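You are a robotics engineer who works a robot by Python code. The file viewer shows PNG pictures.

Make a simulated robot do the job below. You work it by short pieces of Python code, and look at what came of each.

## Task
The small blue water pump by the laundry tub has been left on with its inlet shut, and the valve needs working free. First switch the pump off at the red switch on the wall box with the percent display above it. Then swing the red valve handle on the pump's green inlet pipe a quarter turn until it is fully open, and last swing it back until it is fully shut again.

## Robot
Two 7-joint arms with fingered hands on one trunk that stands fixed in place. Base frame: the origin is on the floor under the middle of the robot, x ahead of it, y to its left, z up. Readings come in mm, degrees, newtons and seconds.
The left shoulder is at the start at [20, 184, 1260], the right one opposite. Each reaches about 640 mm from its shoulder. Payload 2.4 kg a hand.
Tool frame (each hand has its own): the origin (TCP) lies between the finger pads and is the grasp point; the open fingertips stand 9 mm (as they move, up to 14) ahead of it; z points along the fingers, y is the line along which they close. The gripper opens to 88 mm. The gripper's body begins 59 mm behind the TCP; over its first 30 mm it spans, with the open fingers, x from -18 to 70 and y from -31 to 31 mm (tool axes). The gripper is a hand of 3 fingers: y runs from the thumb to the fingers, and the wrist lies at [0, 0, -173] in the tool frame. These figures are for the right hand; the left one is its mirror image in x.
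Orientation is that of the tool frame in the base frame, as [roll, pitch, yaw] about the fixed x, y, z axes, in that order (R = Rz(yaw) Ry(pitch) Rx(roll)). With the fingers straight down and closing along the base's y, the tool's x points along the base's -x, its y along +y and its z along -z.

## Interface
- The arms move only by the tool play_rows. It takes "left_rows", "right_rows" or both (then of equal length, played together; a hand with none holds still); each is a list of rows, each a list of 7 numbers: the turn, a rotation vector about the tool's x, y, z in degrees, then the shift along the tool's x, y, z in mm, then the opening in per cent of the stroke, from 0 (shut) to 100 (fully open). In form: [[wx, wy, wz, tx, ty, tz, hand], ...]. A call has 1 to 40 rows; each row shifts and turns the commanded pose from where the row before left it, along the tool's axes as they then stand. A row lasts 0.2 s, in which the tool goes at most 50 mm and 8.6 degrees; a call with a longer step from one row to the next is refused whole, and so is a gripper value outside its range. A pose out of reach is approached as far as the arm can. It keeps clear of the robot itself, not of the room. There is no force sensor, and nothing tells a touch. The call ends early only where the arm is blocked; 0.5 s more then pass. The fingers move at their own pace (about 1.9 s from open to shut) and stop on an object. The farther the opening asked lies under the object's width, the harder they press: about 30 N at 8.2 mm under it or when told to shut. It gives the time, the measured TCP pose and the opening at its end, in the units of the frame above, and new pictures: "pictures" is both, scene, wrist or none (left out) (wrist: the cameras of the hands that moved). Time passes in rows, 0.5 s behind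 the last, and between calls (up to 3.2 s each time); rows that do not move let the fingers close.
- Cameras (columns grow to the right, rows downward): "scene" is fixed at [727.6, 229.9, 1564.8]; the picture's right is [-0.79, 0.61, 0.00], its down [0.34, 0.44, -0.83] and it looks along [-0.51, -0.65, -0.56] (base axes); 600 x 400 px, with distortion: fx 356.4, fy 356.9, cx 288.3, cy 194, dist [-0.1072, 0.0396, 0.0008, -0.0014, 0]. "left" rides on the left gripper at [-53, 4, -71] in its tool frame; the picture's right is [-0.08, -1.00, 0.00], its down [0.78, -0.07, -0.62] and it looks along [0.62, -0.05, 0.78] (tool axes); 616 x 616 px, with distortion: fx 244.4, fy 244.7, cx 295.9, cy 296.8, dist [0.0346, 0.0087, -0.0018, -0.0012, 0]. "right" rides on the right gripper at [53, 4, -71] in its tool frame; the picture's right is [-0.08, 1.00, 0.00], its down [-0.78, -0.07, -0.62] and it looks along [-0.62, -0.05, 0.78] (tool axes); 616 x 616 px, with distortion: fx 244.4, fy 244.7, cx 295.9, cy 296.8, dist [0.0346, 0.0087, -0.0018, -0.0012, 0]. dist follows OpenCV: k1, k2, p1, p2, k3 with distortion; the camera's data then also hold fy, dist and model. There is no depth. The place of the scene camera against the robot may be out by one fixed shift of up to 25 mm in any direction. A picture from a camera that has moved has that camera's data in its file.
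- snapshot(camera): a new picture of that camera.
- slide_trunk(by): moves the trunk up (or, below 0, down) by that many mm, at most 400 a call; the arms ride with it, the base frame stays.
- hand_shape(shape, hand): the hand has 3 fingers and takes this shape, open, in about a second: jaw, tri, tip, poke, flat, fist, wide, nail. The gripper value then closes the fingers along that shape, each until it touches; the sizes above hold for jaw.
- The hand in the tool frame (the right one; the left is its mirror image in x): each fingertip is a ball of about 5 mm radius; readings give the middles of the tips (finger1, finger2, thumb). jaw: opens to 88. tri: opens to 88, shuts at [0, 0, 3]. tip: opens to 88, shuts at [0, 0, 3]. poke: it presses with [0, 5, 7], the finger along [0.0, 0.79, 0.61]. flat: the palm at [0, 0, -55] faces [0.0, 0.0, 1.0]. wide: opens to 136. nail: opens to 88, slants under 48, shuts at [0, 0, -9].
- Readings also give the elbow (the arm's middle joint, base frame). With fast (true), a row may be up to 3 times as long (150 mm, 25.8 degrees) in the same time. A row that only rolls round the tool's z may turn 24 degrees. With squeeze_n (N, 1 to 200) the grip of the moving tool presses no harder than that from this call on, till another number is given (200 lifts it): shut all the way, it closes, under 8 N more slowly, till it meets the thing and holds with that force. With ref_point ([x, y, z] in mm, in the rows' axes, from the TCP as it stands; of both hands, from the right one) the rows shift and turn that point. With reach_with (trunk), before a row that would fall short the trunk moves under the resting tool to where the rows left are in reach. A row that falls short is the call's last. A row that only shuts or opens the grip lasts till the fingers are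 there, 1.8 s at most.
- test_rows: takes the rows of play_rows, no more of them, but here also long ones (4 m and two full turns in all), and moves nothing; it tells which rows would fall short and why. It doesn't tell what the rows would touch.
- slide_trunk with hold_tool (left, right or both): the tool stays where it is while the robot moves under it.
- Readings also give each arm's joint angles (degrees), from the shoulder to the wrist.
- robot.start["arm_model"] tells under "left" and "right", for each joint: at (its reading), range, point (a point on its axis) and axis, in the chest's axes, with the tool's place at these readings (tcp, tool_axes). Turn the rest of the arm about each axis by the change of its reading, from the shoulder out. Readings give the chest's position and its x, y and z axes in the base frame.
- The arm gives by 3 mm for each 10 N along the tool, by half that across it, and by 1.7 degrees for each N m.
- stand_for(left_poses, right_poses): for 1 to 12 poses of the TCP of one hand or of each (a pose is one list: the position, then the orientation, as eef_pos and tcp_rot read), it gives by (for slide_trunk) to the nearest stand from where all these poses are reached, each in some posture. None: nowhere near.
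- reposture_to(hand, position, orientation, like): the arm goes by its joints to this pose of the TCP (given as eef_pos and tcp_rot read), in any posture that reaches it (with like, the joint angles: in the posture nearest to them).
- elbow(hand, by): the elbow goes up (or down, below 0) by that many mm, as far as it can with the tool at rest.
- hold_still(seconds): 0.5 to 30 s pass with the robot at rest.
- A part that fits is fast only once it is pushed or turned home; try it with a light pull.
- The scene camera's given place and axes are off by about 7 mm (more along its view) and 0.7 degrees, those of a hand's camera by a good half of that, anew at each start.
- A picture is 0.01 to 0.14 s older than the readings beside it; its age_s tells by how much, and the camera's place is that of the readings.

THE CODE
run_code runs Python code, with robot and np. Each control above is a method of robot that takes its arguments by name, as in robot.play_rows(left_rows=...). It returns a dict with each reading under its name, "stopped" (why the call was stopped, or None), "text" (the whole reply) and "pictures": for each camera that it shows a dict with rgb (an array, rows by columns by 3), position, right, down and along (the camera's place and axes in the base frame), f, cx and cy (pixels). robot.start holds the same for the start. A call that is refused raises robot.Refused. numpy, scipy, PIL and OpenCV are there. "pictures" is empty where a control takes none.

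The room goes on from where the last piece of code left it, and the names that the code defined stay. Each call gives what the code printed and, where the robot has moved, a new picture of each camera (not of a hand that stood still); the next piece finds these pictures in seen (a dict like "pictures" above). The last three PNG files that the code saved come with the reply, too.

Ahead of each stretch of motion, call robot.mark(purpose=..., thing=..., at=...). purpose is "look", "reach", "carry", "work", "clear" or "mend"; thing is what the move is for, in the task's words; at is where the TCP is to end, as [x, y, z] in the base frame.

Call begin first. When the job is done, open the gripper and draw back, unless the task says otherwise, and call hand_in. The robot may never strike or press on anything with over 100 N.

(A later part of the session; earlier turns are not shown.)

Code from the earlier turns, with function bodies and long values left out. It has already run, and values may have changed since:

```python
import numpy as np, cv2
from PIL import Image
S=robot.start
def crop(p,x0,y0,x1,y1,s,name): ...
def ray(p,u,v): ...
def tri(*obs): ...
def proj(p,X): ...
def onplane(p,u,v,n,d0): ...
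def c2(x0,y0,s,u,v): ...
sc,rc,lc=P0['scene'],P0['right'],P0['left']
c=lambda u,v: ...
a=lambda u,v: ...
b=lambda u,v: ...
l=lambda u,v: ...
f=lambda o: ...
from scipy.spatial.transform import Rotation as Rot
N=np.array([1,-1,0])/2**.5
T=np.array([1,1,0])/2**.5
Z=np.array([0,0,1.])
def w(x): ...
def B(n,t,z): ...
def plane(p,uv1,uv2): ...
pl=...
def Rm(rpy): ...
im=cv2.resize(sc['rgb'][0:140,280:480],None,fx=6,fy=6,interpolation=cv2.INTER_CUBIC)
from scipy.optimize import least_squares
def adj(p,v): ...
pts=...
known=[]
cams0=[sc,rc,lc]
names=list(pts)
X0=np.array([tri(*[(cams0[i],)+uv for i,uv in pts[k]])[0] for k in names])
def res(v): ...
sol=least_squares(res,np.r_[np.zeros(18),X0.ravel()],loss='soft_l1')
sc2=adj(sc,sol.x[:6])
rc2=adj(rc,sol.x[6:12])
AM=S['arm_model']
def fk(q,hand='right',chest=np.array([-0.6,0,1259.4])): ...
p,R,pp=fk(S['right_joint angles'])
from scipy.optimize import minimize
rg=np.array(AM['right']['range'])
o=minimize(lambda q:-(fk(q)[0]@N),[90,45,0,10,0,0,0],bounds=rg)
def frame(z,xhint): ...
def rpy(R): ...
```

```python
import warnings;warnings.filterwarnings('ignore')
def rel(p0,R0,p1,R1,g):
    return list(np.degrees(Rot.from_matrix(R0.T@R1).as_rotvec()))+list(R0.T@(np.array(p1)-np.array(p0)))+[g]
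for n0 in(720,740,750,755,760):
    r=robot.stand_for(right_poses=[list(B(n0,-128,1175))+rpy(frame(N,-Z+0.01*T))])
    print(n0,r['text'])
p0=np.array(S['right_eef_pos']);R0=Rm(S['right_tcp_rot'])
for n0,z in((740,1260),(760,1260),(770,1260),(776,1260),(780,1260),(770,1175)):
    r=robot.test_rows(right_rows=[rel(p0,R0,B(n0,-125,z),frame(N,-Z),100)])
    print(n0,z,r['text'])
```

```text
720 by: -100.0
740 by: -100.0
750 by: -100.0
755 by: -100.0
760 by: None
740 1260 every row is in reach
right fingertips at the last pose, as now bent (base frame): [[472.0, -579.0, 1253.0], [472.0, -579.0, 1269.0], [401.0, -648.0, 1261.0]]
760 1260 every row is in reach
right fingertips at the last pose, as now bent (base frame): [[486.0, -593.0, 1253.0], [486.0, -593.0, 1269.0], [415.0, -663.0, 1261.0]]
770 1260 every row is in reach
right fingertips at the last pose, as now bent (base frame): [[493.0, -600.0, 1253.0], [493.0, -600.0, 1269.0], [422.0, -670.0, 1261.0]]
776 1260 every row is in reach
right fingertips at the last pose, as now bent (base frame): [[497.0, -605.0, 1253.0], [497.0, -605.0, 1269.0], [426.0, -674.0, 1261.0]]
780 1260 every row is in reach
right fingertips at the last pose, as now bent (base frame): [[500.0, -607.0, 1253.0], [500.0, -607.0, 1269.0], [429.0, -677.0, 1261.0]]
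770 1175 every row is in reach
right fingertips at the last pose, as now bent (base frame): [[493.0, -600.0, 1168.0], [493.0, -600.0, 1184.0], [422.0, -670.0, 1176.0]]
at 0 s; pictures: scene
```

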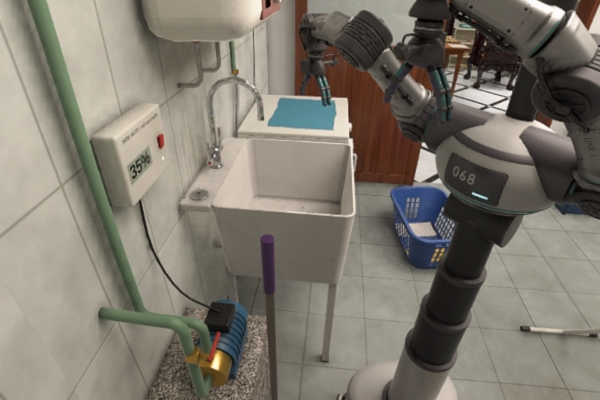

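```python
robot.mark(purpose="reach",thing="red switch on the wall box",at=[float(x) for x in B(770,-126,1170).round()])
r=robot.hand_shape(shape="poke",hand="right");print(r['text'])
r=robot.slide_trunk(by=-90);print(r['text'])
```

```text
t: 1.6
left_eef_pos: [271.5, -52.0, 1375.5]
left_tcp_rot: [-180.0, 0.0, -180.0]
left_finger_gap: 87.8
left_shape: jaw
left_fingertips: [[-8.0, 48.9, 3.3], [7.7, 48.5, 3.6], [0.1, -50.2, 3.1]]
left_joint angles: [142.0, -12.4, 82.7, 40.4, 139.4, 115.2, -29.0]
left_elbow: [163.3, 104.1, 1435.0]
right_eef_pos: [109.8, -452.3, 1255.0]
right_tcp_rot: [180.0, -0.1, -180.0]
right_finger_gap: 0.0
right_shape: poke
right_fingertips: [[8.6, 6.2, -19.7], [-8.5, 6.4, -20.1], [0.6, 3.8, 2.9]]
right_joint angles: [135.6, 7.5, -102.7, 102.8, -135.0, 84.5, -23.3]
right_elbow: [180.4, -242.6, 1431.3]
trunk travel left (down, up): [-473.0, 357.0]
chest position: [-0.6, 0.0, 1259.4]
chest axes: [[1.0, 0.0, -0.0002], [0.0, 1.0, 0.0001], [0.0002, -0.0001, 1.0]]
t: 3.3
left_eef_pos: [271.1, -52.4, 1286.3]
left_tcp_rot: [-180.0, 0.1, -180.0]
left_finger_gap: 87.8
left_shape: jaw
left_fingertips: [[-8.0, 48.9, 3.3], [7.7, 48.5, 3.6], [0.1, -50.2, 3.1]]
left_joint angles: [141.7, -12.0, 83.1, 41.4, 139.0, 114.7, -28.4]
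left_elbow: [162.7, 111.1, 1349.0]
right_eef_pos: [108.9, -451.9, 1165.2]
right_tcp_rot: [180.0, -0.1, -180.0]
right_finger_gap: 0.0
right_shape: poke
right_fingertips: [[8.0, 7.0, -21.4], [-8.1, 6.8, -21.5], [-0.4, 0.0, 3.7]]
right_joint angles: [135.4, 7.5, -102.5, 103.3, -134.8, 84.1, -23.5]
right_elbow: [178.6, -244.0, 1343.2]
trunk travel left (down, up): [-383.0, 447.0]
chest position: [-0.1, -0.4, 1170.7]
chest axes: [[1.0, 0.0, -0.0002], [0.0, 1.0, 0.0], [0.0002, 0.0, 1.0]]
at 3 s; pictures: scene, right, left
```

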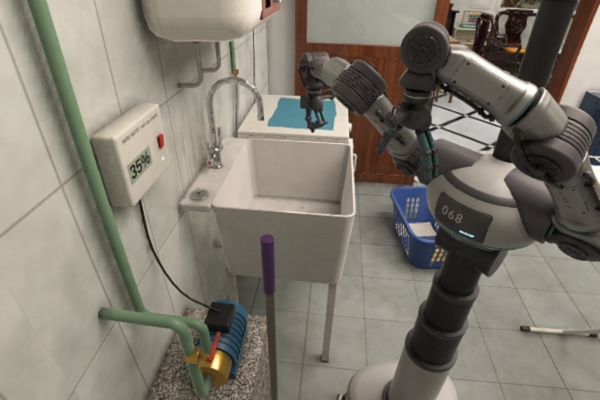

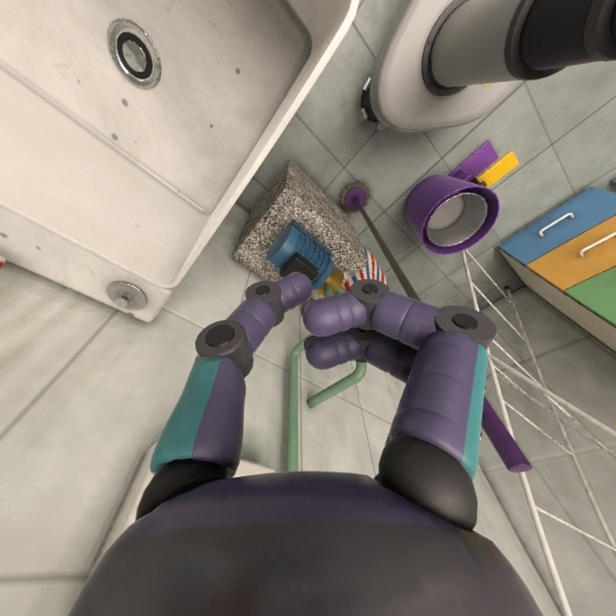

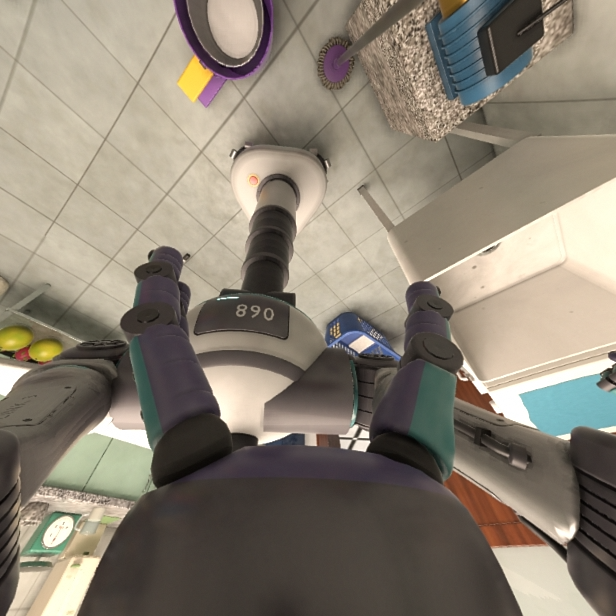

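```python
from scipy.spatial.transform import Slerp
cur={'p':np.array(r['right_eef_pos']),'R':Rm(r['right_tcp_rot'])}
def path_rows(fun,g,vmax=40,wmax=7.5,nmin=2,ease=True,p0=None,R0=None):
    # fun(s)->(p,R), s in 0..1; g: value or function of s
    p0=cur['p'] if p0 is None else p0;R0=cur['R'] if R0 is None else R0
    for n in range(nmin,41):
        u=np.arange(1,n+1)/n
        ss=(0.45*u+0.55*(3*u**2-2*u**3)) if ease else u
        rows=[];pp,RR=p0,R0
        for s in ss:
            p,R=fun(s);rows.append([float(x) for x in rel(pp,RR,p,R,g(s) if callable(g) else g)]);pp,RR=p,R
        A=np.array(rows)
        if np.linalg.norm(A[:,:3],axis=1).max()<=wmax and np.linalg.norm(A[:,3:6],axis=1).max()<=vmax:return rows,pp,RR
    raise Exception('too long')
def line(p1,R1,p0=None,R0=None):
    p0=(cur['p'] if p0 is None else p0).copy();R0=(cur['R'] if R0 is None else R0).copy()
    sl=Slerp([0,1],Rot.from_matrix([R0,R1]))
    return lambda s:(p0+(np.array(p1)-p0)*s,sl(min(1,s)).as_matrix())
def show(r):
    print('t',r['t'],'stopped',r['stopped'],'| tcp',w(r['right_eef_pos']),'cmd',w(cur['p']),'gap',r['right_finger_gap'],'\n joints',r['right_joint angles'],'elbow',w(r['right_elbow']),'chest z',r['chest position'][2],'\n tips',r['right_fingertips'],'roterr',np.degrees(Rot.from_matrix(cur['R'].T@Rm(r['right_tcp_rot'])).as_rotvec()).round(1))
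def play(rows,pp,RR,**k):
    r=robot.play_rows(right_rows=rows,**k);cur['p'],cur['R']=pp,RR;show(r);return r
Rsw=frame(N,-T)
rows,pp,RR=path_rows(line(B(695,-126,1168),Rsw),100)
print(len(rows),robot.test_rows(right_rows=rows)['text'])
r1=play(rows,pp,RR,pictures='both');print(r1['text'])
```

```text
17 every row is in reach
right fingertips at the last pose, as now bent (base frame): [[381.0, -570.0, 1161.0], [392.0, -559.0, 1161.0], [404.0, -582.0, 1168.0]]
t 7.2 stopped None | tcp [ 694.1 -124.7 1167.8] cmd [ 695. -126. 1168.] gap 0.0 
 joints [94.7, 6.3, -84.2, 84.3, 0.6, 45.1, -98.2] elbow [ 345.7   12.9 1188.1] chest z 1170.6 
 tips [[8.0, 7.0, -21.4], [-8.1, 6.8, -21.5], [-0.4, 0.0, 3.7]] roterr [-0.   0.3  0. ]
t: 7.2
left_eef_pos: [271.2, -52.6, 1286.0]
left_tcp_rot: [-180.0, 0.0, -180.0]
left_finger_gap: 87.8
left_shape: jaw
left_fingertips: [[-8.0, 48.9, 3.3], [7.7, 48.5, 3.6], [0.1, -50.2, 3.1]]
left_joint angles: [141.7, -12.0, 83.1, 41.5, 139.0, 114.6, -28.4]
left_elbow: [162.7, 111.1, 1349.0]
right_eef_pos: [402.6, -579.0, 1167.8]
right_tcp_rot: [-90.0, 0.0, -135.3]
right_finger_gap: 0.0
right_shape: poke
right_fingertips: [[8.0, 7.0, -21.4], [-8.1, 6.8, -21.5], [-0.4, 0.0, 3.7]]
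right_joint angles: [94.7, 6.3, -84.2, 84.3, 0.6, 45.1, -98.2]
right_elbow: [253.6, -235.3, 1188.1]
right joints allow a turn about the tool's z of: [360.0, -170.0]
trunk travel left (down, up): [-383.0, 447.0]
chest position: [-0.1, -0.5, 1170.6]
chest axes: [[1.0, 0.0, -0.0002], [0.0, 1.0, 0.0001], [0.0002, -0.0001, 1.0]]
at 7 s; pictures: scene, right
```

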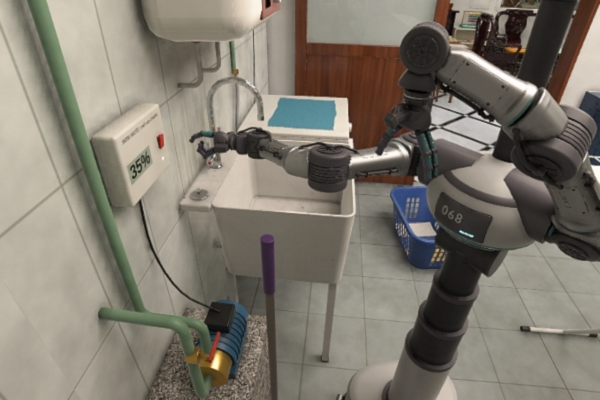

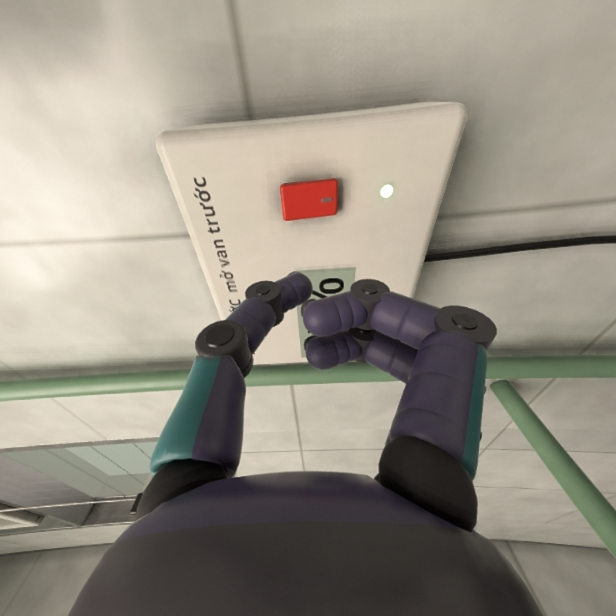

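```python
h1=r1['pictures']['right'];s1=r1['pictures']['scene']
crop(h1,265,160,405,240,9,'a.png')
crop(s1,145,120,225,175,14,'b.png')
print(h1['position'],w(h1['position']))
```

```text
[ 313.7 -566.9 1164.1] [ 622.7 -179.  1164.1]
at 7 s; pictures: a.png, b.png
```

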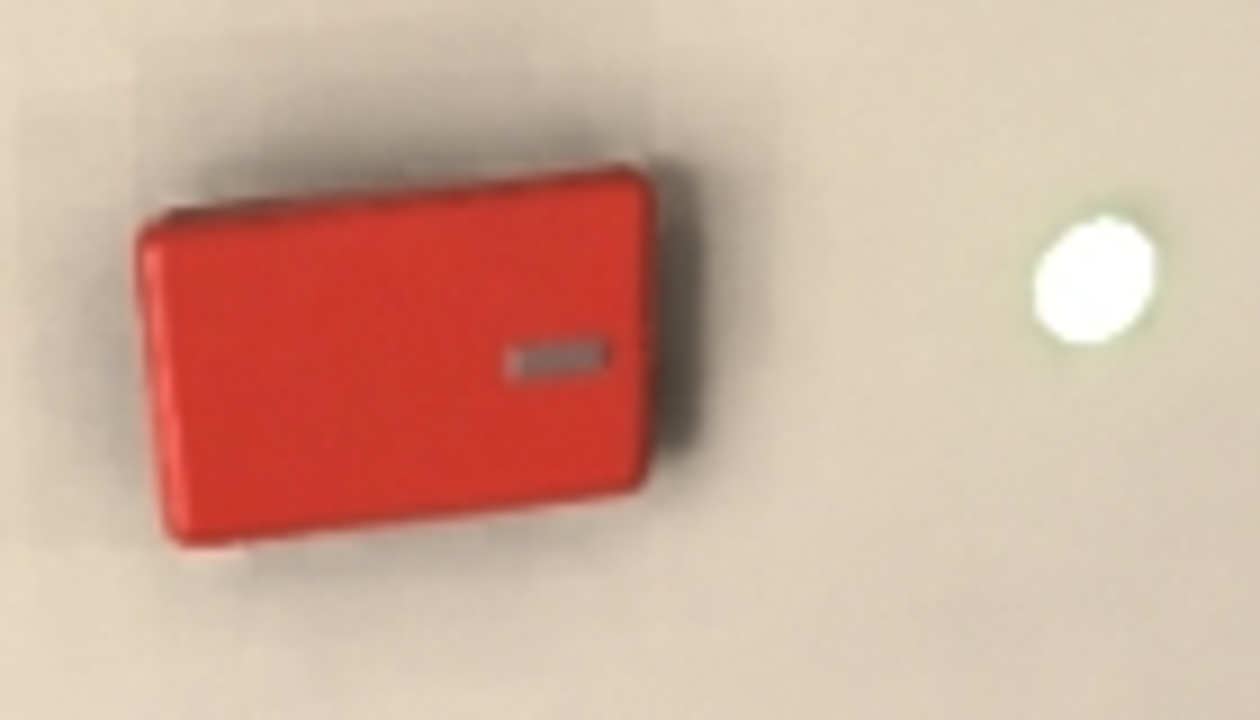

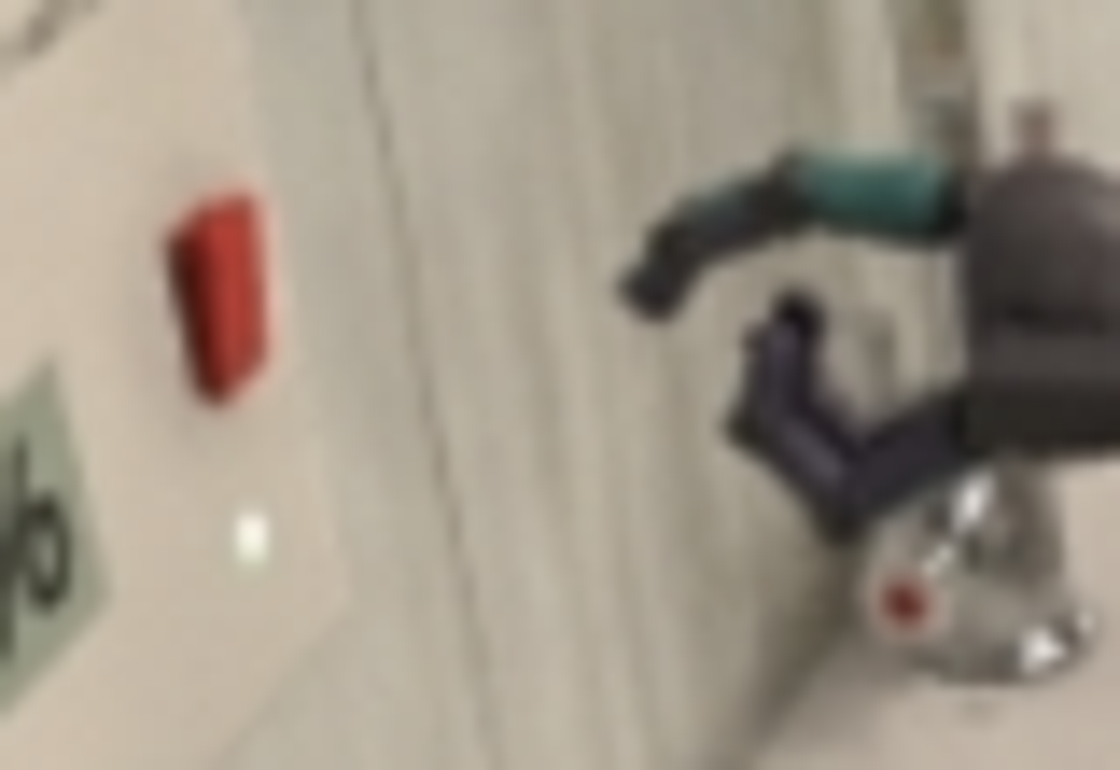

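```python
A=lambda u,v:(h1,)+c2(265,160,9,u,v)
Bs=lambda u,v:(sc2,)+c2(145,120,14,u,v)
tip=np.array(r1['right_eef_pos'])+Rm(r1['right_tcp_rot'])@np.array(r1['right_fingertips'][2])
print('tip predicted in crop',(proj(sc2,tip)[0]-[145,120]+.5)*14, 'hand',proj(h1,tip))
for nm,o1,o2 in(('top right',A(140,228),Bs(255,188)),('top left',A(172,545),Bs(203,212)),('bot right',A(650,168),Bs(270,360)),('bot left',A(643,490),Bs(222,407)),('led',A(1095,280),Bs(252,537))):
    x,e=tri(o1,o2);print(nm,w(x),e)
x,e=tri((h1,355.5,266.5),(sc2,)+c2(80,90,8,582,585));print('disp BR',w(x),e)
x,e=tri((h1,355.5,266.5),(rc2,)+c2(100,370,5,622,292));print('disp BR hand-hand',w(x),e)
```

```text
tip predicted in crop [646.24424883 279.254752  ] hand [[298.69278278 288.25206611]]
top right [ 779.8 -141.  1175.9] [1.3, 1.3]
top left [ 780.2 -120.3 1178. ] [0.6, 0.6]
bot right [ 783.5 -140.6 1141.1] [1.9, 1.9]
bot left [ 783.6 -119.2 1141.4] [1.6, 1.6]
led [ 788.8 -129.3 1108.7] [1.9, 1.9]
disp BR [ 789.1  -74.1 1124. ] [2.2, 2.2]
disp BR hand-hand [ 772.3  -85.3 1129.8] [0.4, 0.4]
at 7 s; pictures: none, as the robot has not moved
```

```python
rows,pp,RR=path_rows(line(B(760,-131,1171),Rsw),100,vmax=22)
r2=play(rows,pp,RR,pictures='both')
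h2=r2['pictures']['right'];s2=r2['pictures']['scene']
crop(h2,230,200,430,330,6,'a.png')
crop(s2,145,120,225,175,14,'b.png')
```

```text
t 8.3 stopped None | tcp [ 760.  -131.  1170.8] cmd [ 760. -131. 1171.] gap 0.0 
 joints [93.4, 24.1, -84.0, 47.8, -0.5, 26.4, -97.5] elbow [ 378.6  -55.7 1179.4] chest z 1170.6 
 tips [[8.0, 7.0, -21.4], [-8.1, 6.8, -21.5], [-0.4, 0.0, 3.7]] roterr [-0.1  0.3  0.1]
at 8 s; pictures: scene, right, a.png, b.png
```

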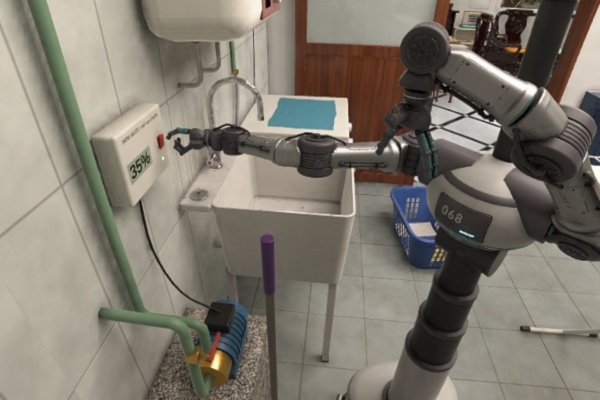

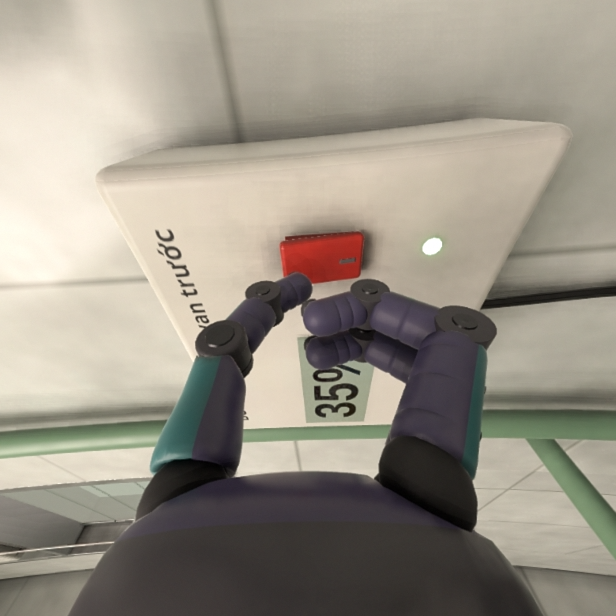

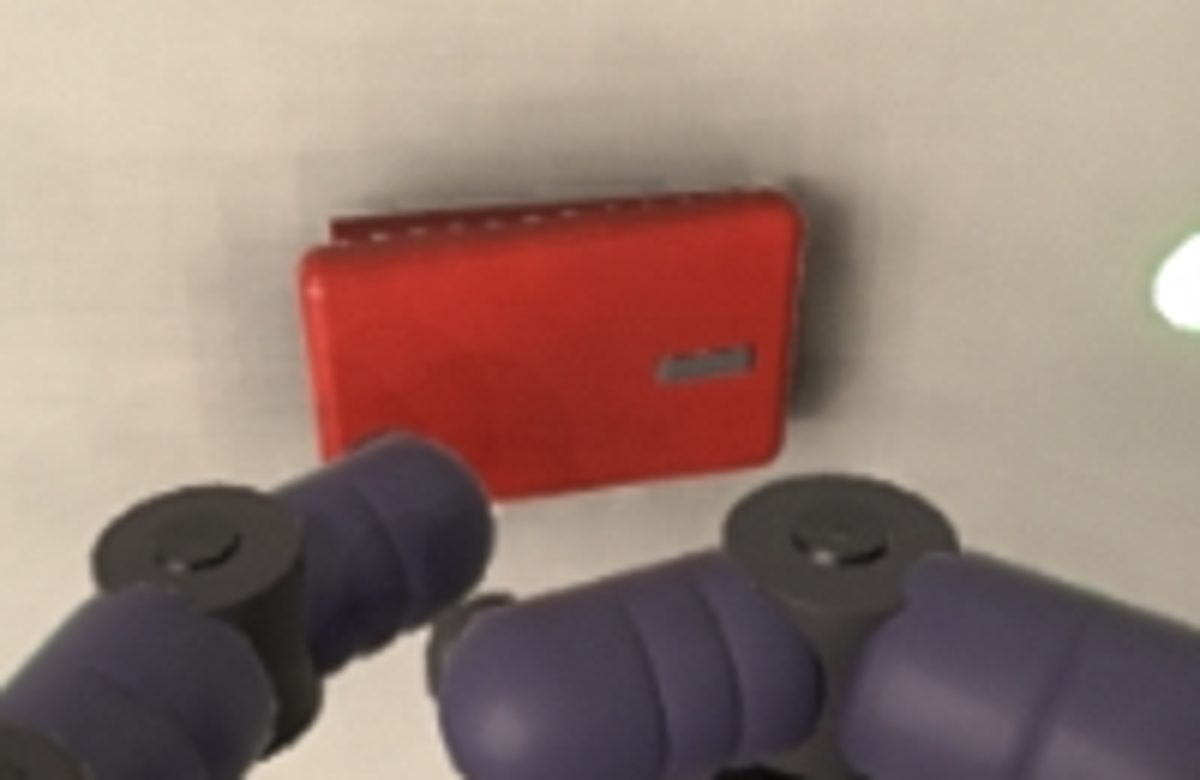

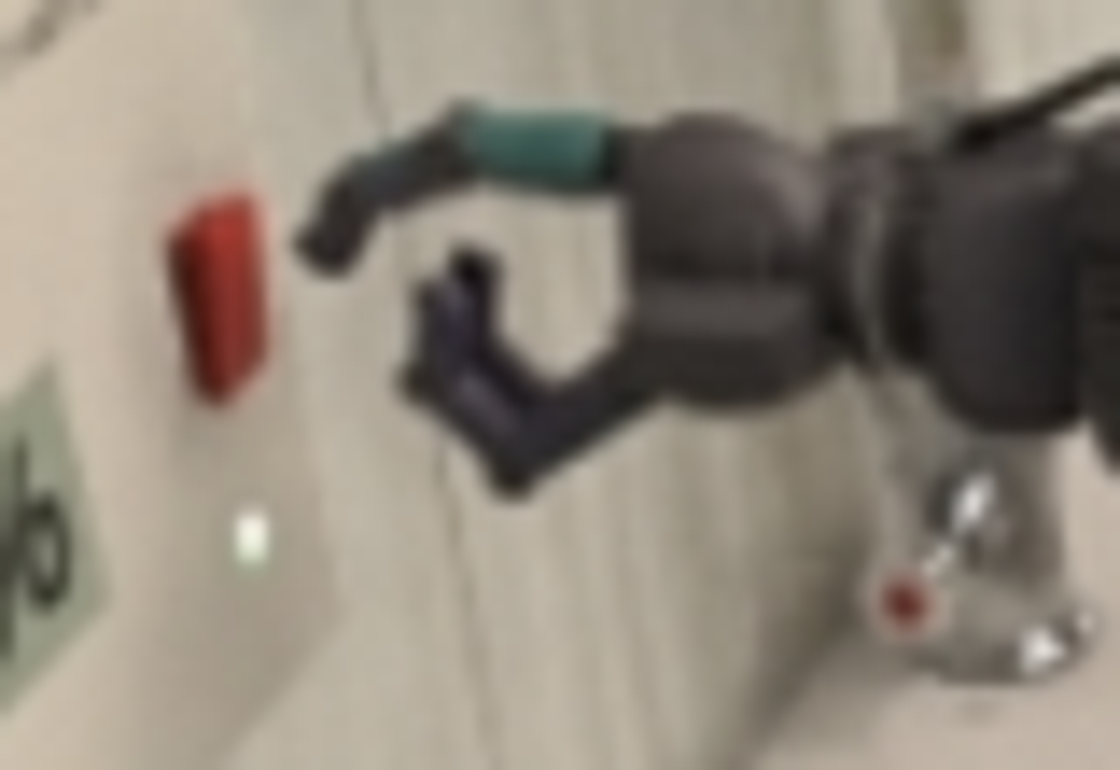

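```python
A2=lambda u,v:(h2,)+c2(230,200,6,u,v)
for nm,o1,o2 in(('top right',A(140,228),A2(300,255)),('bot right',A(650,168),A2(803,192)),('bot left',A(643,490),A2(783,463)),('I',A(558,360),A2(706,365)),('led',A(1095,280),(h2,432,245.5))):
    x,e=tri(o1,o2);print(nm,w(x),e)
```

```text
top right [ 771.5 -143.5 1176.3] [0.0, 0.0]
bot right [ 775.9 -143.  1144.1] [0.3, 0.3]
bot left [ 774.6 -123.2 1144.2] [0.1, 0.1]
I [ 772.6 -132.9 1150.3] [0.3, 0.3]
led [ 781.9 -131.7 1113.3] [0.6, 0.6]
at 8 s; pictures: none, as the robot has not moved
```

```python
robot.mark(purpose="work",thing="red switch on the wall box",at=[float(x) for x in B(770,-132,1171).round()])
rows,pp,RR=path_rows(line(B(769.5,-132,1171),Rsw),100,vmax=3.5,ease=False)
r3=play(rows,pp,RR,pictures='both')
h3=r3['pictures']['right'];s3=r3['pictures']['scene']
crop(h3,250,200,470,330,5,'a.png')
crop(s3,145,120,225,175,14,'b.png')
```

```text
t 9.4 stopped None | tcp [ 768.7 -131.9 1170.4] cmd [ 769.5 -132.  1171. ] gap 0.0 
 joints [92.7, 28.8, -83.8, 38.1, -0.4, 21.5, -97.4] elbow [ 382.1  -76.8 1178.5] chest z 1170.6 
 tips [[8.0, 7.0, -21.4], [-8.1, 6.8, -21.5], [-0.4, 0.0, 3.7]] roterr [0.  0.3 0.1]
at 9 s; pictures: scene, right, a.png, b.png
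```

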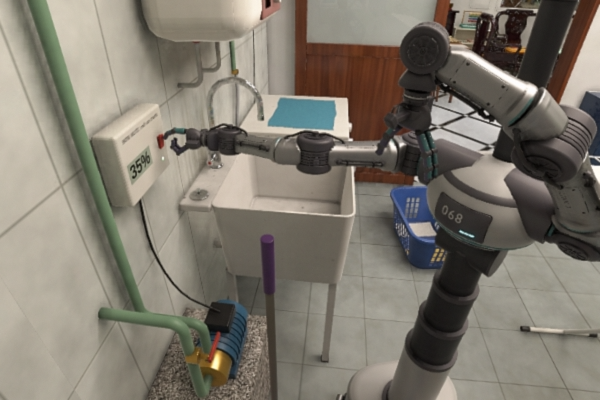

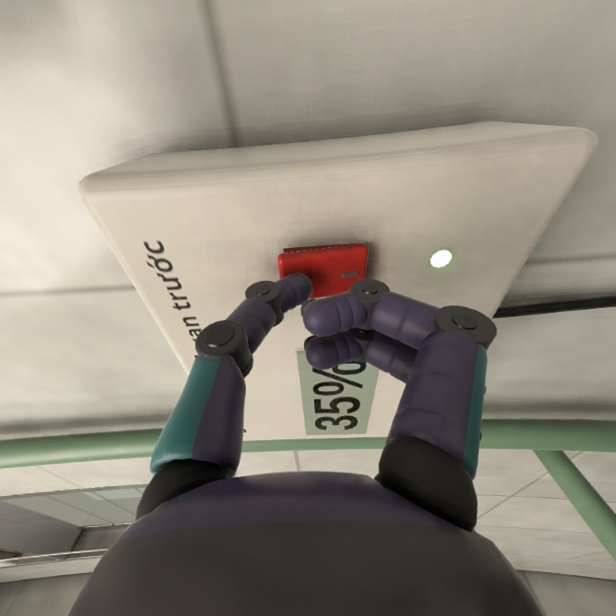

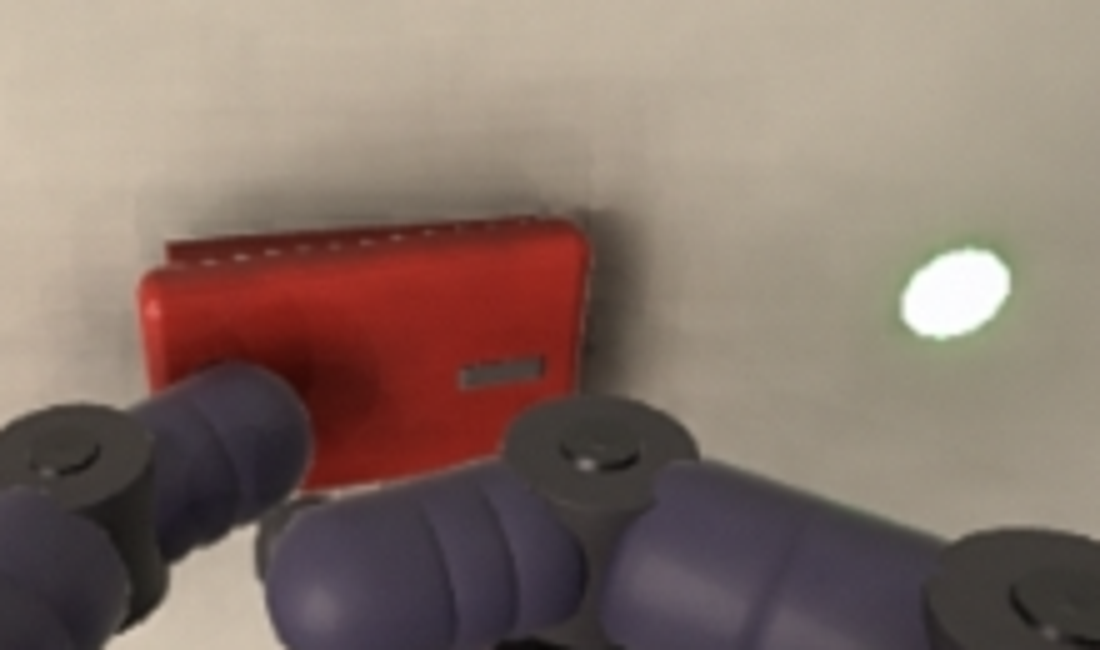

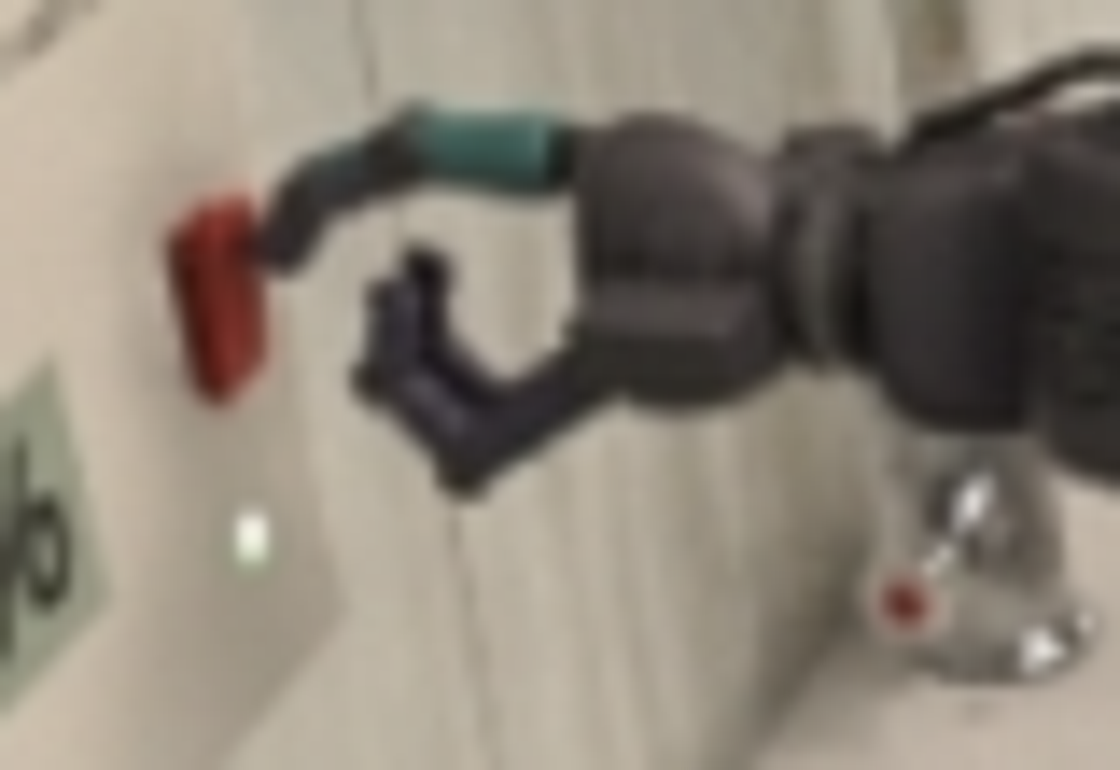

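```python
robot.mark(purpose="work",thing="red switch on the wall box",at=[float(x) for x in B(778,-131.5,1171.5).round()])
rows,pp,RR=path_rows(line(B(778,-131.5,1171.5),Rsw),100,vmax=3,ease=False)
r4=play(rows,pp,RR,pictures='both')
h4=r4['pictures']['right'];s4=r4['pictures']['scene']
crop(h4,250,200,470,330,5,'a.png')
crop(s4,145,120,225,175,14,'b.png')
```

```text
t 10.4 stopped None | tcp [ 773.4 -131.5 1173.3] cmd [ 778.  -131.5 1171.5] gap 0.0 
 joints [92.5, 34.0, -83.3, 26.7, -1.8, 15.3, -96.6] elbow [ 384.9  -95.5 1176.5] chest z 1172.1 
 tips [[8.0, 7.0, -21.4], [-8.1, 6.8, -21.5], [-0.5, 2.8, 0.2]] roterr [0.1 0.3 0.1]
at 10 s; pictures: scene, right, a.png, b.png
```

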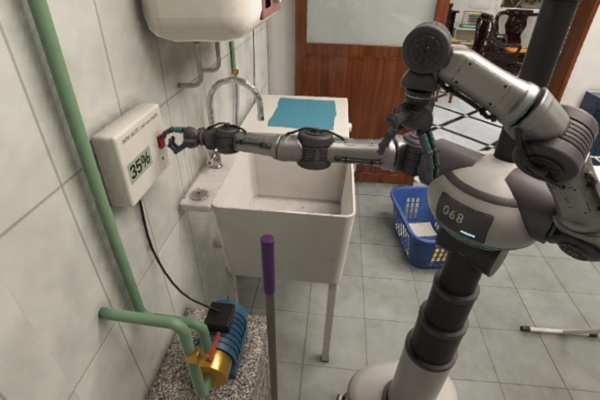

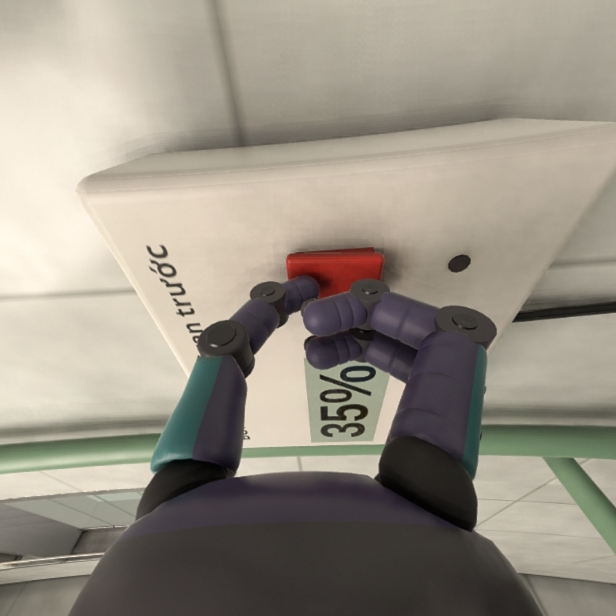

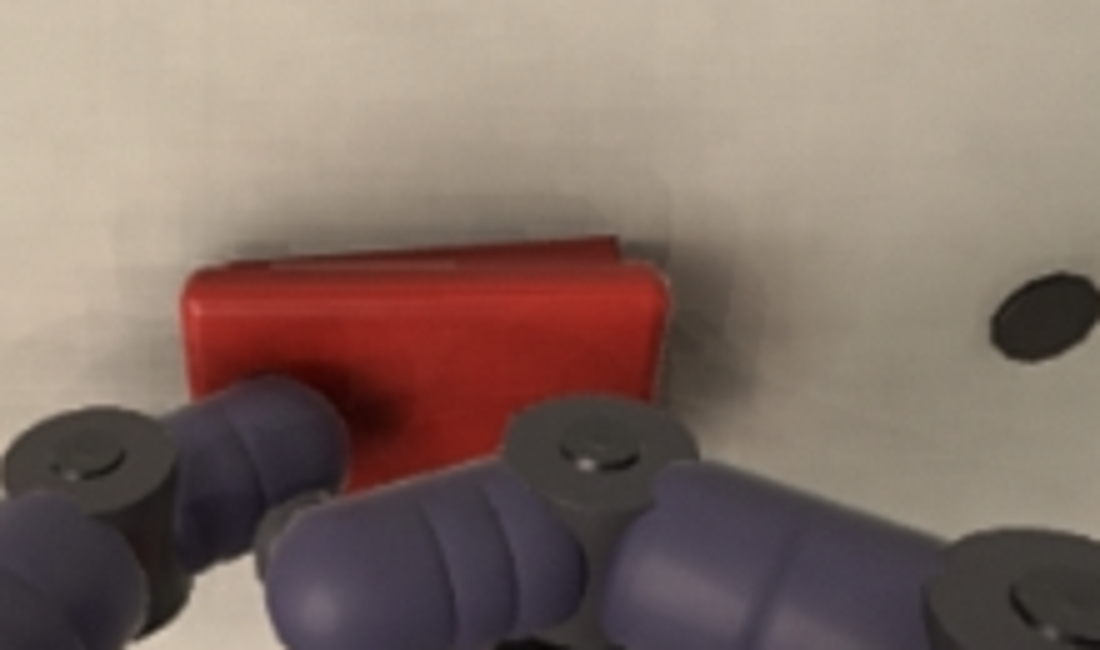

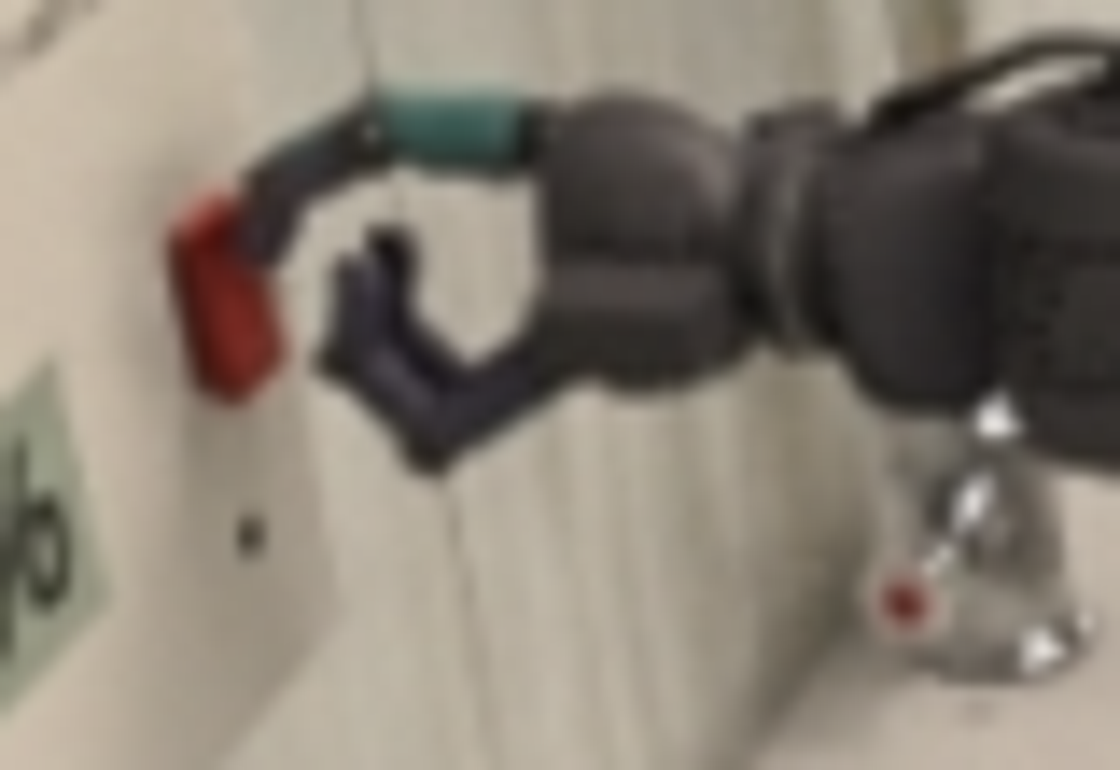

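```python
def fkJ(q,cz):
    m=AM['right'];R=np.eye(3);p=np.zeros(3);pts=[];ax=[];chest=np.array([0,0,cz])
    for i in range(7):
        a=np.array(m['axis'][i]);a=a/np.linalg.norm(a);c=np.array(m['point'][i])
        pts.append(R@c+p+chest);ax.append(R@a)
        Ri=Rot.from_rotvec(a*np.radians(q[i]-m['at'][i])).as_matrix()
        p=R@(c-Ri@c)+p;R=R@Ri
    tcp=R@np.array(m['tcp'])+p+chest;Rt=R@np.array(m['tool_axes']).T
    J=np.array([np.r_[np.cross(a,tcp-c)/1000,a] for a,c in zip(ax,pts)]).T
    return tcp,Rt,np.array(pts),J
def ik(q,p,R,cz,it=30):
    q=np.array(q,float)
    for _ in range(it):
        t,Rt,_,J=fkJ(q,cz);e=np.r_[(p-t)/1000,Rot.from_matrix(R@Rt.T).as_rotvec()]
        if np.linalg.norm(e)<1e-5:break
        q=np.clip(q+np.degrees(J.T@np.linalg.solve(J@J.T+1e-5*np.eye(6),e)),rg[:,0],rg[:,1])
    return q
def follow(q,fun,cz,n=40):
    out=[]
    for s in np.linspace(0,1,n+1):
        q=ik(q,*fun(s),cz);out.append(q)
    return np.array(out)
qs=follow(r['right_joint angles'],line(B(695,-126,1168),Rsw,np.array(r['right_eef_pos']),Rm(r['right_tcp_rot'])),1170.6)
print(qs[::5].round(0));print(r1['right_joint angles'])
qs=follow(r1['right_joint angles'],line(B(760,-131,1171),Rsw,B(695,-126,1168),Rsw),1170.6);print(qs[-1].round(1),r2['right_joint angles'])
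```

```text
[[ 135.    8. -103.  103. -135.   84.  -23.]
 [ 134.    3.  -99.  105. -126.   76.  -25.]
 [ 133.   -1.  -95.  108. -116.   66.  -29.]
 [ 132.   -4.  -90.  109. -104.   56.  -36.]
 [ 131.   -4.  -84.  110.  -88.   45.  -49.]
 [ 127.   -3.  -80.  109.  -65.   41.  -67.]
 [ 117.   -2.  -80.  105.  -41.   43.  -81.]
 [ 106.    1.  -82.   97.  -20.   46.  -89.]
 [  94.    7.  -84.   84.    0.   45.  -98.]]
[94.7, 6.3, -84.2, 84.3, 0.6, 45.1, -98.2]
[ 93.4  24.6 -83.9  46.8  -0.6  26.2 -97.6] [93.4, 24.1, -84.0, 47.8, -0.5, 26.4, -97.5]
at 10 s; pictures: none, as the robot has not moved
```

```python
MOP=np.array([450.,167.])
def W(v):return np.array([v@N,v@T,v[2]])
def bodypts(q,cz):
    t,R,P,_=fkJ(q,cz);sh,el,wr=P[1],P[3],P[5];o=[]
    for s in np.linspace(0,1,7):o.append((sh+(el-sh)*s,55 if s>.8 else 45,'upper'))
    for s in np.linspace(0,1,9):o.append((el+(wr-el)*s,55 if s<.2 else 42,'fore'))
    for zz in np.linspace(-173,-70,6):o.append((t+R[:,2]*zz,38,'hand'))
    o.append((t+R@np.array([53,4,-75]),22,'cam'))
    return o,el,wr
def boxd(x,lo,hi):return np.linalg.norm(np.maximum(0,np.maximum(np.array(lo)-x,x-np.array(hi))))
def clear(q,cz):
    o,el,wr=bodypts(q,cz);d={}
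    def up(k,v,nm):
        if k not in d or v<d[k][0]:d[k]=(round(v),nm)
    lz=cz+116
    for c,rad,nm in o:
        x=W(c)
        up('mop',np.hypot(np.linalg.norm(x[:2]-MOP),max(0,x[2]-1110))-12-rad,nm)
        up('tub',boxd(x,(260,-850,520),(850,-275,860))-rad,nm)
        up('pump',boxd(x,(580,-120,0),(720,160,635))-rad,nm)
        up('pipe',np.hypot(np.linalg.norm(x[:2]-[644,200]),max(0,x[2]-862))-15-rad,nm)
        up('left',boxd(c,(240,-110,lz-10),(345,5,lz+220))-rad,nm)
    return d,W(el).round(),W(wr).round()
def bez(pts,R0,R1,rs=lambda s:s):
    pts=[np.array(p,float) for p in pts];sl=Slerp([0,1],Rot.from_matrix([R0,R1]))
    def f(s):
        P=pts
        while len(P)>1:P=[a*(1-s)+b*s for a,b in zip(P[:-1],P[1:])]
        return P[0],sl(float(np.clip(rs(s),0,1))).as_matrix()
    return f
def hd(head,pitch):h,p=np.radians([head,pitch]);return (N*np.cos(h)+T*np.sin(h))*np.cos(p)+Z*np.sin(p)
def arc(V,p0,R0,a0,a1):
    def f(s):
        Rr=Rot.from_rotvec(-N*np.radians(a0+(a1-a0)*s)).as_matrix();return V+Rr@(p0-V),Rr@R0
    return f
V=B(596,200,746)
print('check arc',w(arc(V,B(596,145,746),np.eye(3),0,90)(1)[0]))
q4=r4['right_joint angles']
for look,zz in(((570,10,1160),hd(40,0)),((560,20,1130),hd(35,20)),((560,30,1110),hd(35,30)),((570,10,1200),hd(40,-10))):
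    Rl=frame(zz,-T)
    qs=follow(q4,bez([cur['p'],B(640,-131,1171),B(*look)],Rsw,Rl),1171)
    print('LOOK',look,qs[-1].round(),clear(qs[-1],790))
    pl=B(*look)-381*Z
    Rg=frame(B(.585,.35,.73),-T);pg=B(596,145,746)
    q2=follow(qs[-1],bez([pl,pg-70*Rg[:,2],pg],Rl,Rg),790)
    print('  grasp',q2[-1].round(),clear(q2[-1],790))
    q3=follow(q2[-1],arc(V,pg,Rg,0,90),790)
    for i in(20,40):print('  arc',q3[i].round(),clear(q3[i],790))
```

```text
check arc [596. 200. 801.]
LOOK (570, 10, 1160) [ 96. -11. -82. 114.  -4.  97. -99.] ({'mop': (114, 'fore'), 'tub': (132, 'fore'), 'pump': (119, 'hand'), 'pipe': (214, 'hand'), 'left': (43, 'upper')}, array([297.,  68., 813.]), array([ 437., -101.,  779.]))
  grasp [  71.  -10.  -80.   50.   76.   74. -172.] ({'mop': (35, 'fore'), 'tub': (152, 'upper'), 'pump': (19, 'hand'), 'pipe': (66, 'hand'), 'left': (134, 'upper')}, array([292.,  54., 706.]), array([495.,  84., 619.]))
  arc [  69.  -15. -108.   81.   35.   68. -149.] ({'mop': (70, 'hand'), 'tub': (152, 'upper'), 'pump': (92, 'hand'), 'pipe': (75, 'hand'), 'left': (123, 'upper')}, array([277.,  69., 713.]), array([495.,  29., 738.]))
  arc [  78.  -10. -131.   71.   -9.   74. -138.] ({'mop': (42, 'fore'), 'tub': (152, 'upper'), 'pump': (154, 'hand'), 'pipe': (50, 'hand'), 'left': (89, 'fore')}, array([298.,  66., 758.]), array([495.,  73., 862.]))
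LOOK (560, 20, 1130) [  78.  -18.  -78.  111.   37.   90. -114.] ({'mop': (123, 'fore'), 'tub': (152, 'upper'), 'pump': (78, 'hand'), 'pipe': (205, 'hand'), 'left': (102, 'upper')}, array([273.,  80., 736.]), array([427., -73., 690.]))
  grasp [  69.  -10.  -83.   50.   79.   73. -172.] ({'mop': (35, 'fore'), 'tub': (152, 'upper'), 'pump': (19, 'hand'), 'pipe': (66, 'hand'), 'left': (137, 'upper')}, array([291.,  53., 702.]), array([495.,  84., 619.]))
  arc [  68.  -14. -110.   81.   36.   67. -148.] ({'mop': (70, 'hand'), 'tub': (152, 'upper'), 'pump': (92, 'hand'), 'pipe': (75, 'hand'), 'left': (127, 'upper')}, array([278.,  67., 709.]), array([495.,  29., 738.]))
  arc [  77.   -9. -133.   71.   -8.   75. -136.] ({'mop': (42, 'fore'), 'tub': (152, 'upper'), 'pump': (154, 'hand'), 'pipe': (50, 'hand'), 'left': (92, 'fore')}, array([300.,  64., 755.]), array([495.,  73., 862.]))
LOOK (560, 30, 1110) [  70.  -17.  -78.  101.   55.   87. -127.] ({'mop': (129, 'fore'), 'tub': (152, 'upper'), 'pump': (53, 'hand'), 'pipe': (192, 'hand'), 'left': (130, 'upper')}, array([266.,  72., 704.]), array([437., -56., 642.]))
  grasp [  68.  -10.  -85.   50.   81.   72. -172.] ({'mop': (35, 'fore'), 'tub': (152, 'upper'), 'pump': (19, 'hand'), 'pipe': (66, 'hand'), 'left': (139, 'upper')}, array([290.,  53., 700.]), array([495.,  84., 619.]))
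  arc [  67.  -14. -111.   81.   37.   66. -147.] ({'mop': (70, 'hand'), 'tub': (152, 'upper'), 'pump': (92, 'hand'), 'pipe': (75, 'hand'), 'left': (129, 'upper')}, array([278.,  66., 707.]), array([495.,  29., 738.]))
  arc [  77.   -8. -134.   71.   -7.   75. -135.] ({'mop': (42, 'fore'), 'tub': (152, 'upper'), 'pump': (154, 'hand'), 'pipe': (50, 'hand'), 'left': (94, 'fore')}, array([301.,  62., 753.]), array([495.,  73., 862.]))
LOOK (570, 10, 1200) [109. -12. -86. 112. -28.  92. -89.] ({'mop': (124, 'fore'), 'tub': (133, 'fore'), 'pump': (167, 'cam'), 'pipe': (213, 'hand'), 'left': (3, 'fore')}, array([287.,  62., 867.]), array([ 439., -100.,  849.]))
  grasp [  71.  -10.  -78.   50.   75.   75. -172.] ({'mop': (35, 'fore'), 'tub': (152, 'upper'), 'pump': (19, 'hand'), 'pipe': (66, 'hand'), 'left': (133, 'upper')}, array([293.,  54., 708.]), array([495.,  84., 619.]))
  arc [  70.  -15. -108.   81.   35.   68. -150.] ({'mop': (70, 'hand'), 'tub': (152, 'upper'), 'pump': (92, 'hand'), 'pipe': (75, 'hand'), 'left': (122, 'upper')}, array([277.,  69., 715.]), array([495.,  29., 738.]))
  arc [  79.  -10. -130.   71.  -10.   74. -138.] ({'mop': (41, 'fore'), 'tub': (152, 'upper'), 'pump': (154, 'hand'), 'pipe': (50, 'hand'), 'left': (87, 'fore')}, array([297.,  67., 759.]), array([495.,  73., 862.]))
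at 10 s; pictures: none, as the robot has not moved
```

```python
def swivel(q,cz):
    t,R,P,_=fkJ(q,cz);sh,el,wr=P[1],P[3],P[5];a=wr-sh;a/=np.linalg.norm(a)
    up=Z-a*(a@Z);up/=np.linalg.norm(up);rt=np.cross(a,up);e=el-sh
    return np.degrees(np.arctan2(e@rt,e@up))   # 0 up, 90 right, 180 down
def sols(p,R,cz,n=150,seed=0):
    g=np.random.default_rng(seed);out=[]
    for _ in range(n):
        q=ik(g.uniform(rg[:,0],rg[:,1]),p,R,cz,60);t,Rt,_,_=fkJ(q,cz)
        if np.linalg.norm(t-p)<.5 and np.linalg.norm(Rot.from_matrix(R@Rt.T).as_rotvec())<.01:out.append(q)
    return out
def margin(qs):qs=np.atleast_2d(qs);return np.minimum(qs-rg[:,0],rg[:,1]-qs).min()
def minclear(qs,cz):
    d={}
    for q in qs:
        for k,v in clear(q,cz)[0].items():d[k]=min(d.get(k,999),v[0])
    return d
Rl=frame(hd(45,0),-T);pl=B(560,40,790)
L=sols(pl,Rl,790,200);L.sort(key=lambda q:swivel(q,790)%360)
last=-99
for q in L:
    sw=swivel(q,790)%360
    if sw-last<10 or q[5]*0>1:continue
    last=sw
    q2=follow(q,bez([pl,pg-70*Rg[:,2],pg],Rl,Rg),790,12);q3=follow(q2[-1],arc(V,pg,Rg,0,90),790,12)
    print(round(sw),q.round(),'->',round(swivel(q2[-1],790)),round(swivel(q3[-1],790)),'marg',margin(np.r_[q2,q3]).round(),minclear(np.r_[q2[::2],q3[::2]],790))
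```

```text
8 [ 154.   27.  -29.  114.  -44.   62. -166.] -> -77 -123 marg 0.0 {'mop': 35, 'tub': 115, 'pump': 19, 'pipe': 50, 'left': 55}
32 [164.  45. -21. 114. 134. -47.  -4.] -> 23 -2 marg 6.0 {'mop': 40, 'tub': 56, 'pump': 19, 'pipe': 50, 'left': 75}
46 [170.  56. -17. 114. -43.  39. 163.] -> 30 14 marg 0.0 {'mop': 40, 'tub': 17, 'pump': 19, 'pipe': 50, 'left': 105}
85 [ 30.  94. 147. 114.  -8.  22. 101.] -> 119 35 marg 0.0 {'mop': 40, 'tub': -54, 'pump': 19, 'pipe': 50, 'left': 135}
95 [153.  95.  30. 114.   9.  22.  78.] -> 41 41 marg 9.0 {'mop': 40, 'tub': -54, 'pump': 19, 'pipe': 50, 'left': 140}
181 [  30.   21. -147.  114. -138.  -67.  160.] -> -135 -150 marg 0.0 {'mop': 38, 'tub': 121, 'pump': 19, 'pipe': 52, 'left': 133}
199 [  39.    9. -139.  114. -143.  -77.  147.] -> -135 -150 marg 0.0 {'mop': 38, 'tub': 149, 'pump': 19, 'pipe': 52, 'left': 133}
209 [  45.    3. -133.  114. -147.  -82.  140.] -> -134 -150 marg 0.0 {'mop': 38, 'tub': 151, 'pump': 19, 'pipe': 52, 'left': 133}
242 [  67.  -11. -112.  114. -163.  -95.  114.] -> -114 -150 marg 0.0 {'mop': 36, 'tub': 151, 'pump': 19, 'pipe': 52, 'left': 133}
273 [ 93. -15. -87. 114.  -2.  98. -93.] -> -82 -126 marg 0.0 {'mop': 35, 'tub': 151, 'pump': 19, 'pipe': 50, 'left': 47}
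283 [ 101.  -14.  -79.  114.   -8.   97. -102.] -> -81 -125 marg 0.0 {'mop': 35, 'tub': 151, 'pump': 19, 'pipe': 50, 'left': 21}
296 [111. -12. -69. 114. 164. -95.  67.] -> 16 -13 marg 0.0 {'mop': 40, 'tub': 144, 'pump': 19, 'pipe': 50, 'left': 2}
307 [ 119.   -8.  -62.  114.  -22.   92. -121.] -> -77 -123 marg 0.0 {'mop': 35, 'tub': 151, 'pump': 19, 'pipe': 50, 'left': 1}
330 [ 134.    3.  -47.  114.  -33.   83. -139.] -> -77 -123 marg 0.0 {'mop': 35, 'tub': 151, 'pump': 19, 'pipe': 50, 'left': 41}
344 [ 142.   11.  -40.  114.  -38.   76. -149.] -> -77 -123 marg 0.0 {'mop': 35, 'tub': 147, 'pump': 19, 'pipe': 50, 'left': 55}
357 [ 149.   19.  -34.  114.  -42.   69. -158.] -> -77 -123 marg 0.0 {'mop': 35, 'tub': 132, 'pump': 19, 'pipe': 50, 'left': 55}
at 10 s; pictures: none, as the robot has not moved
```

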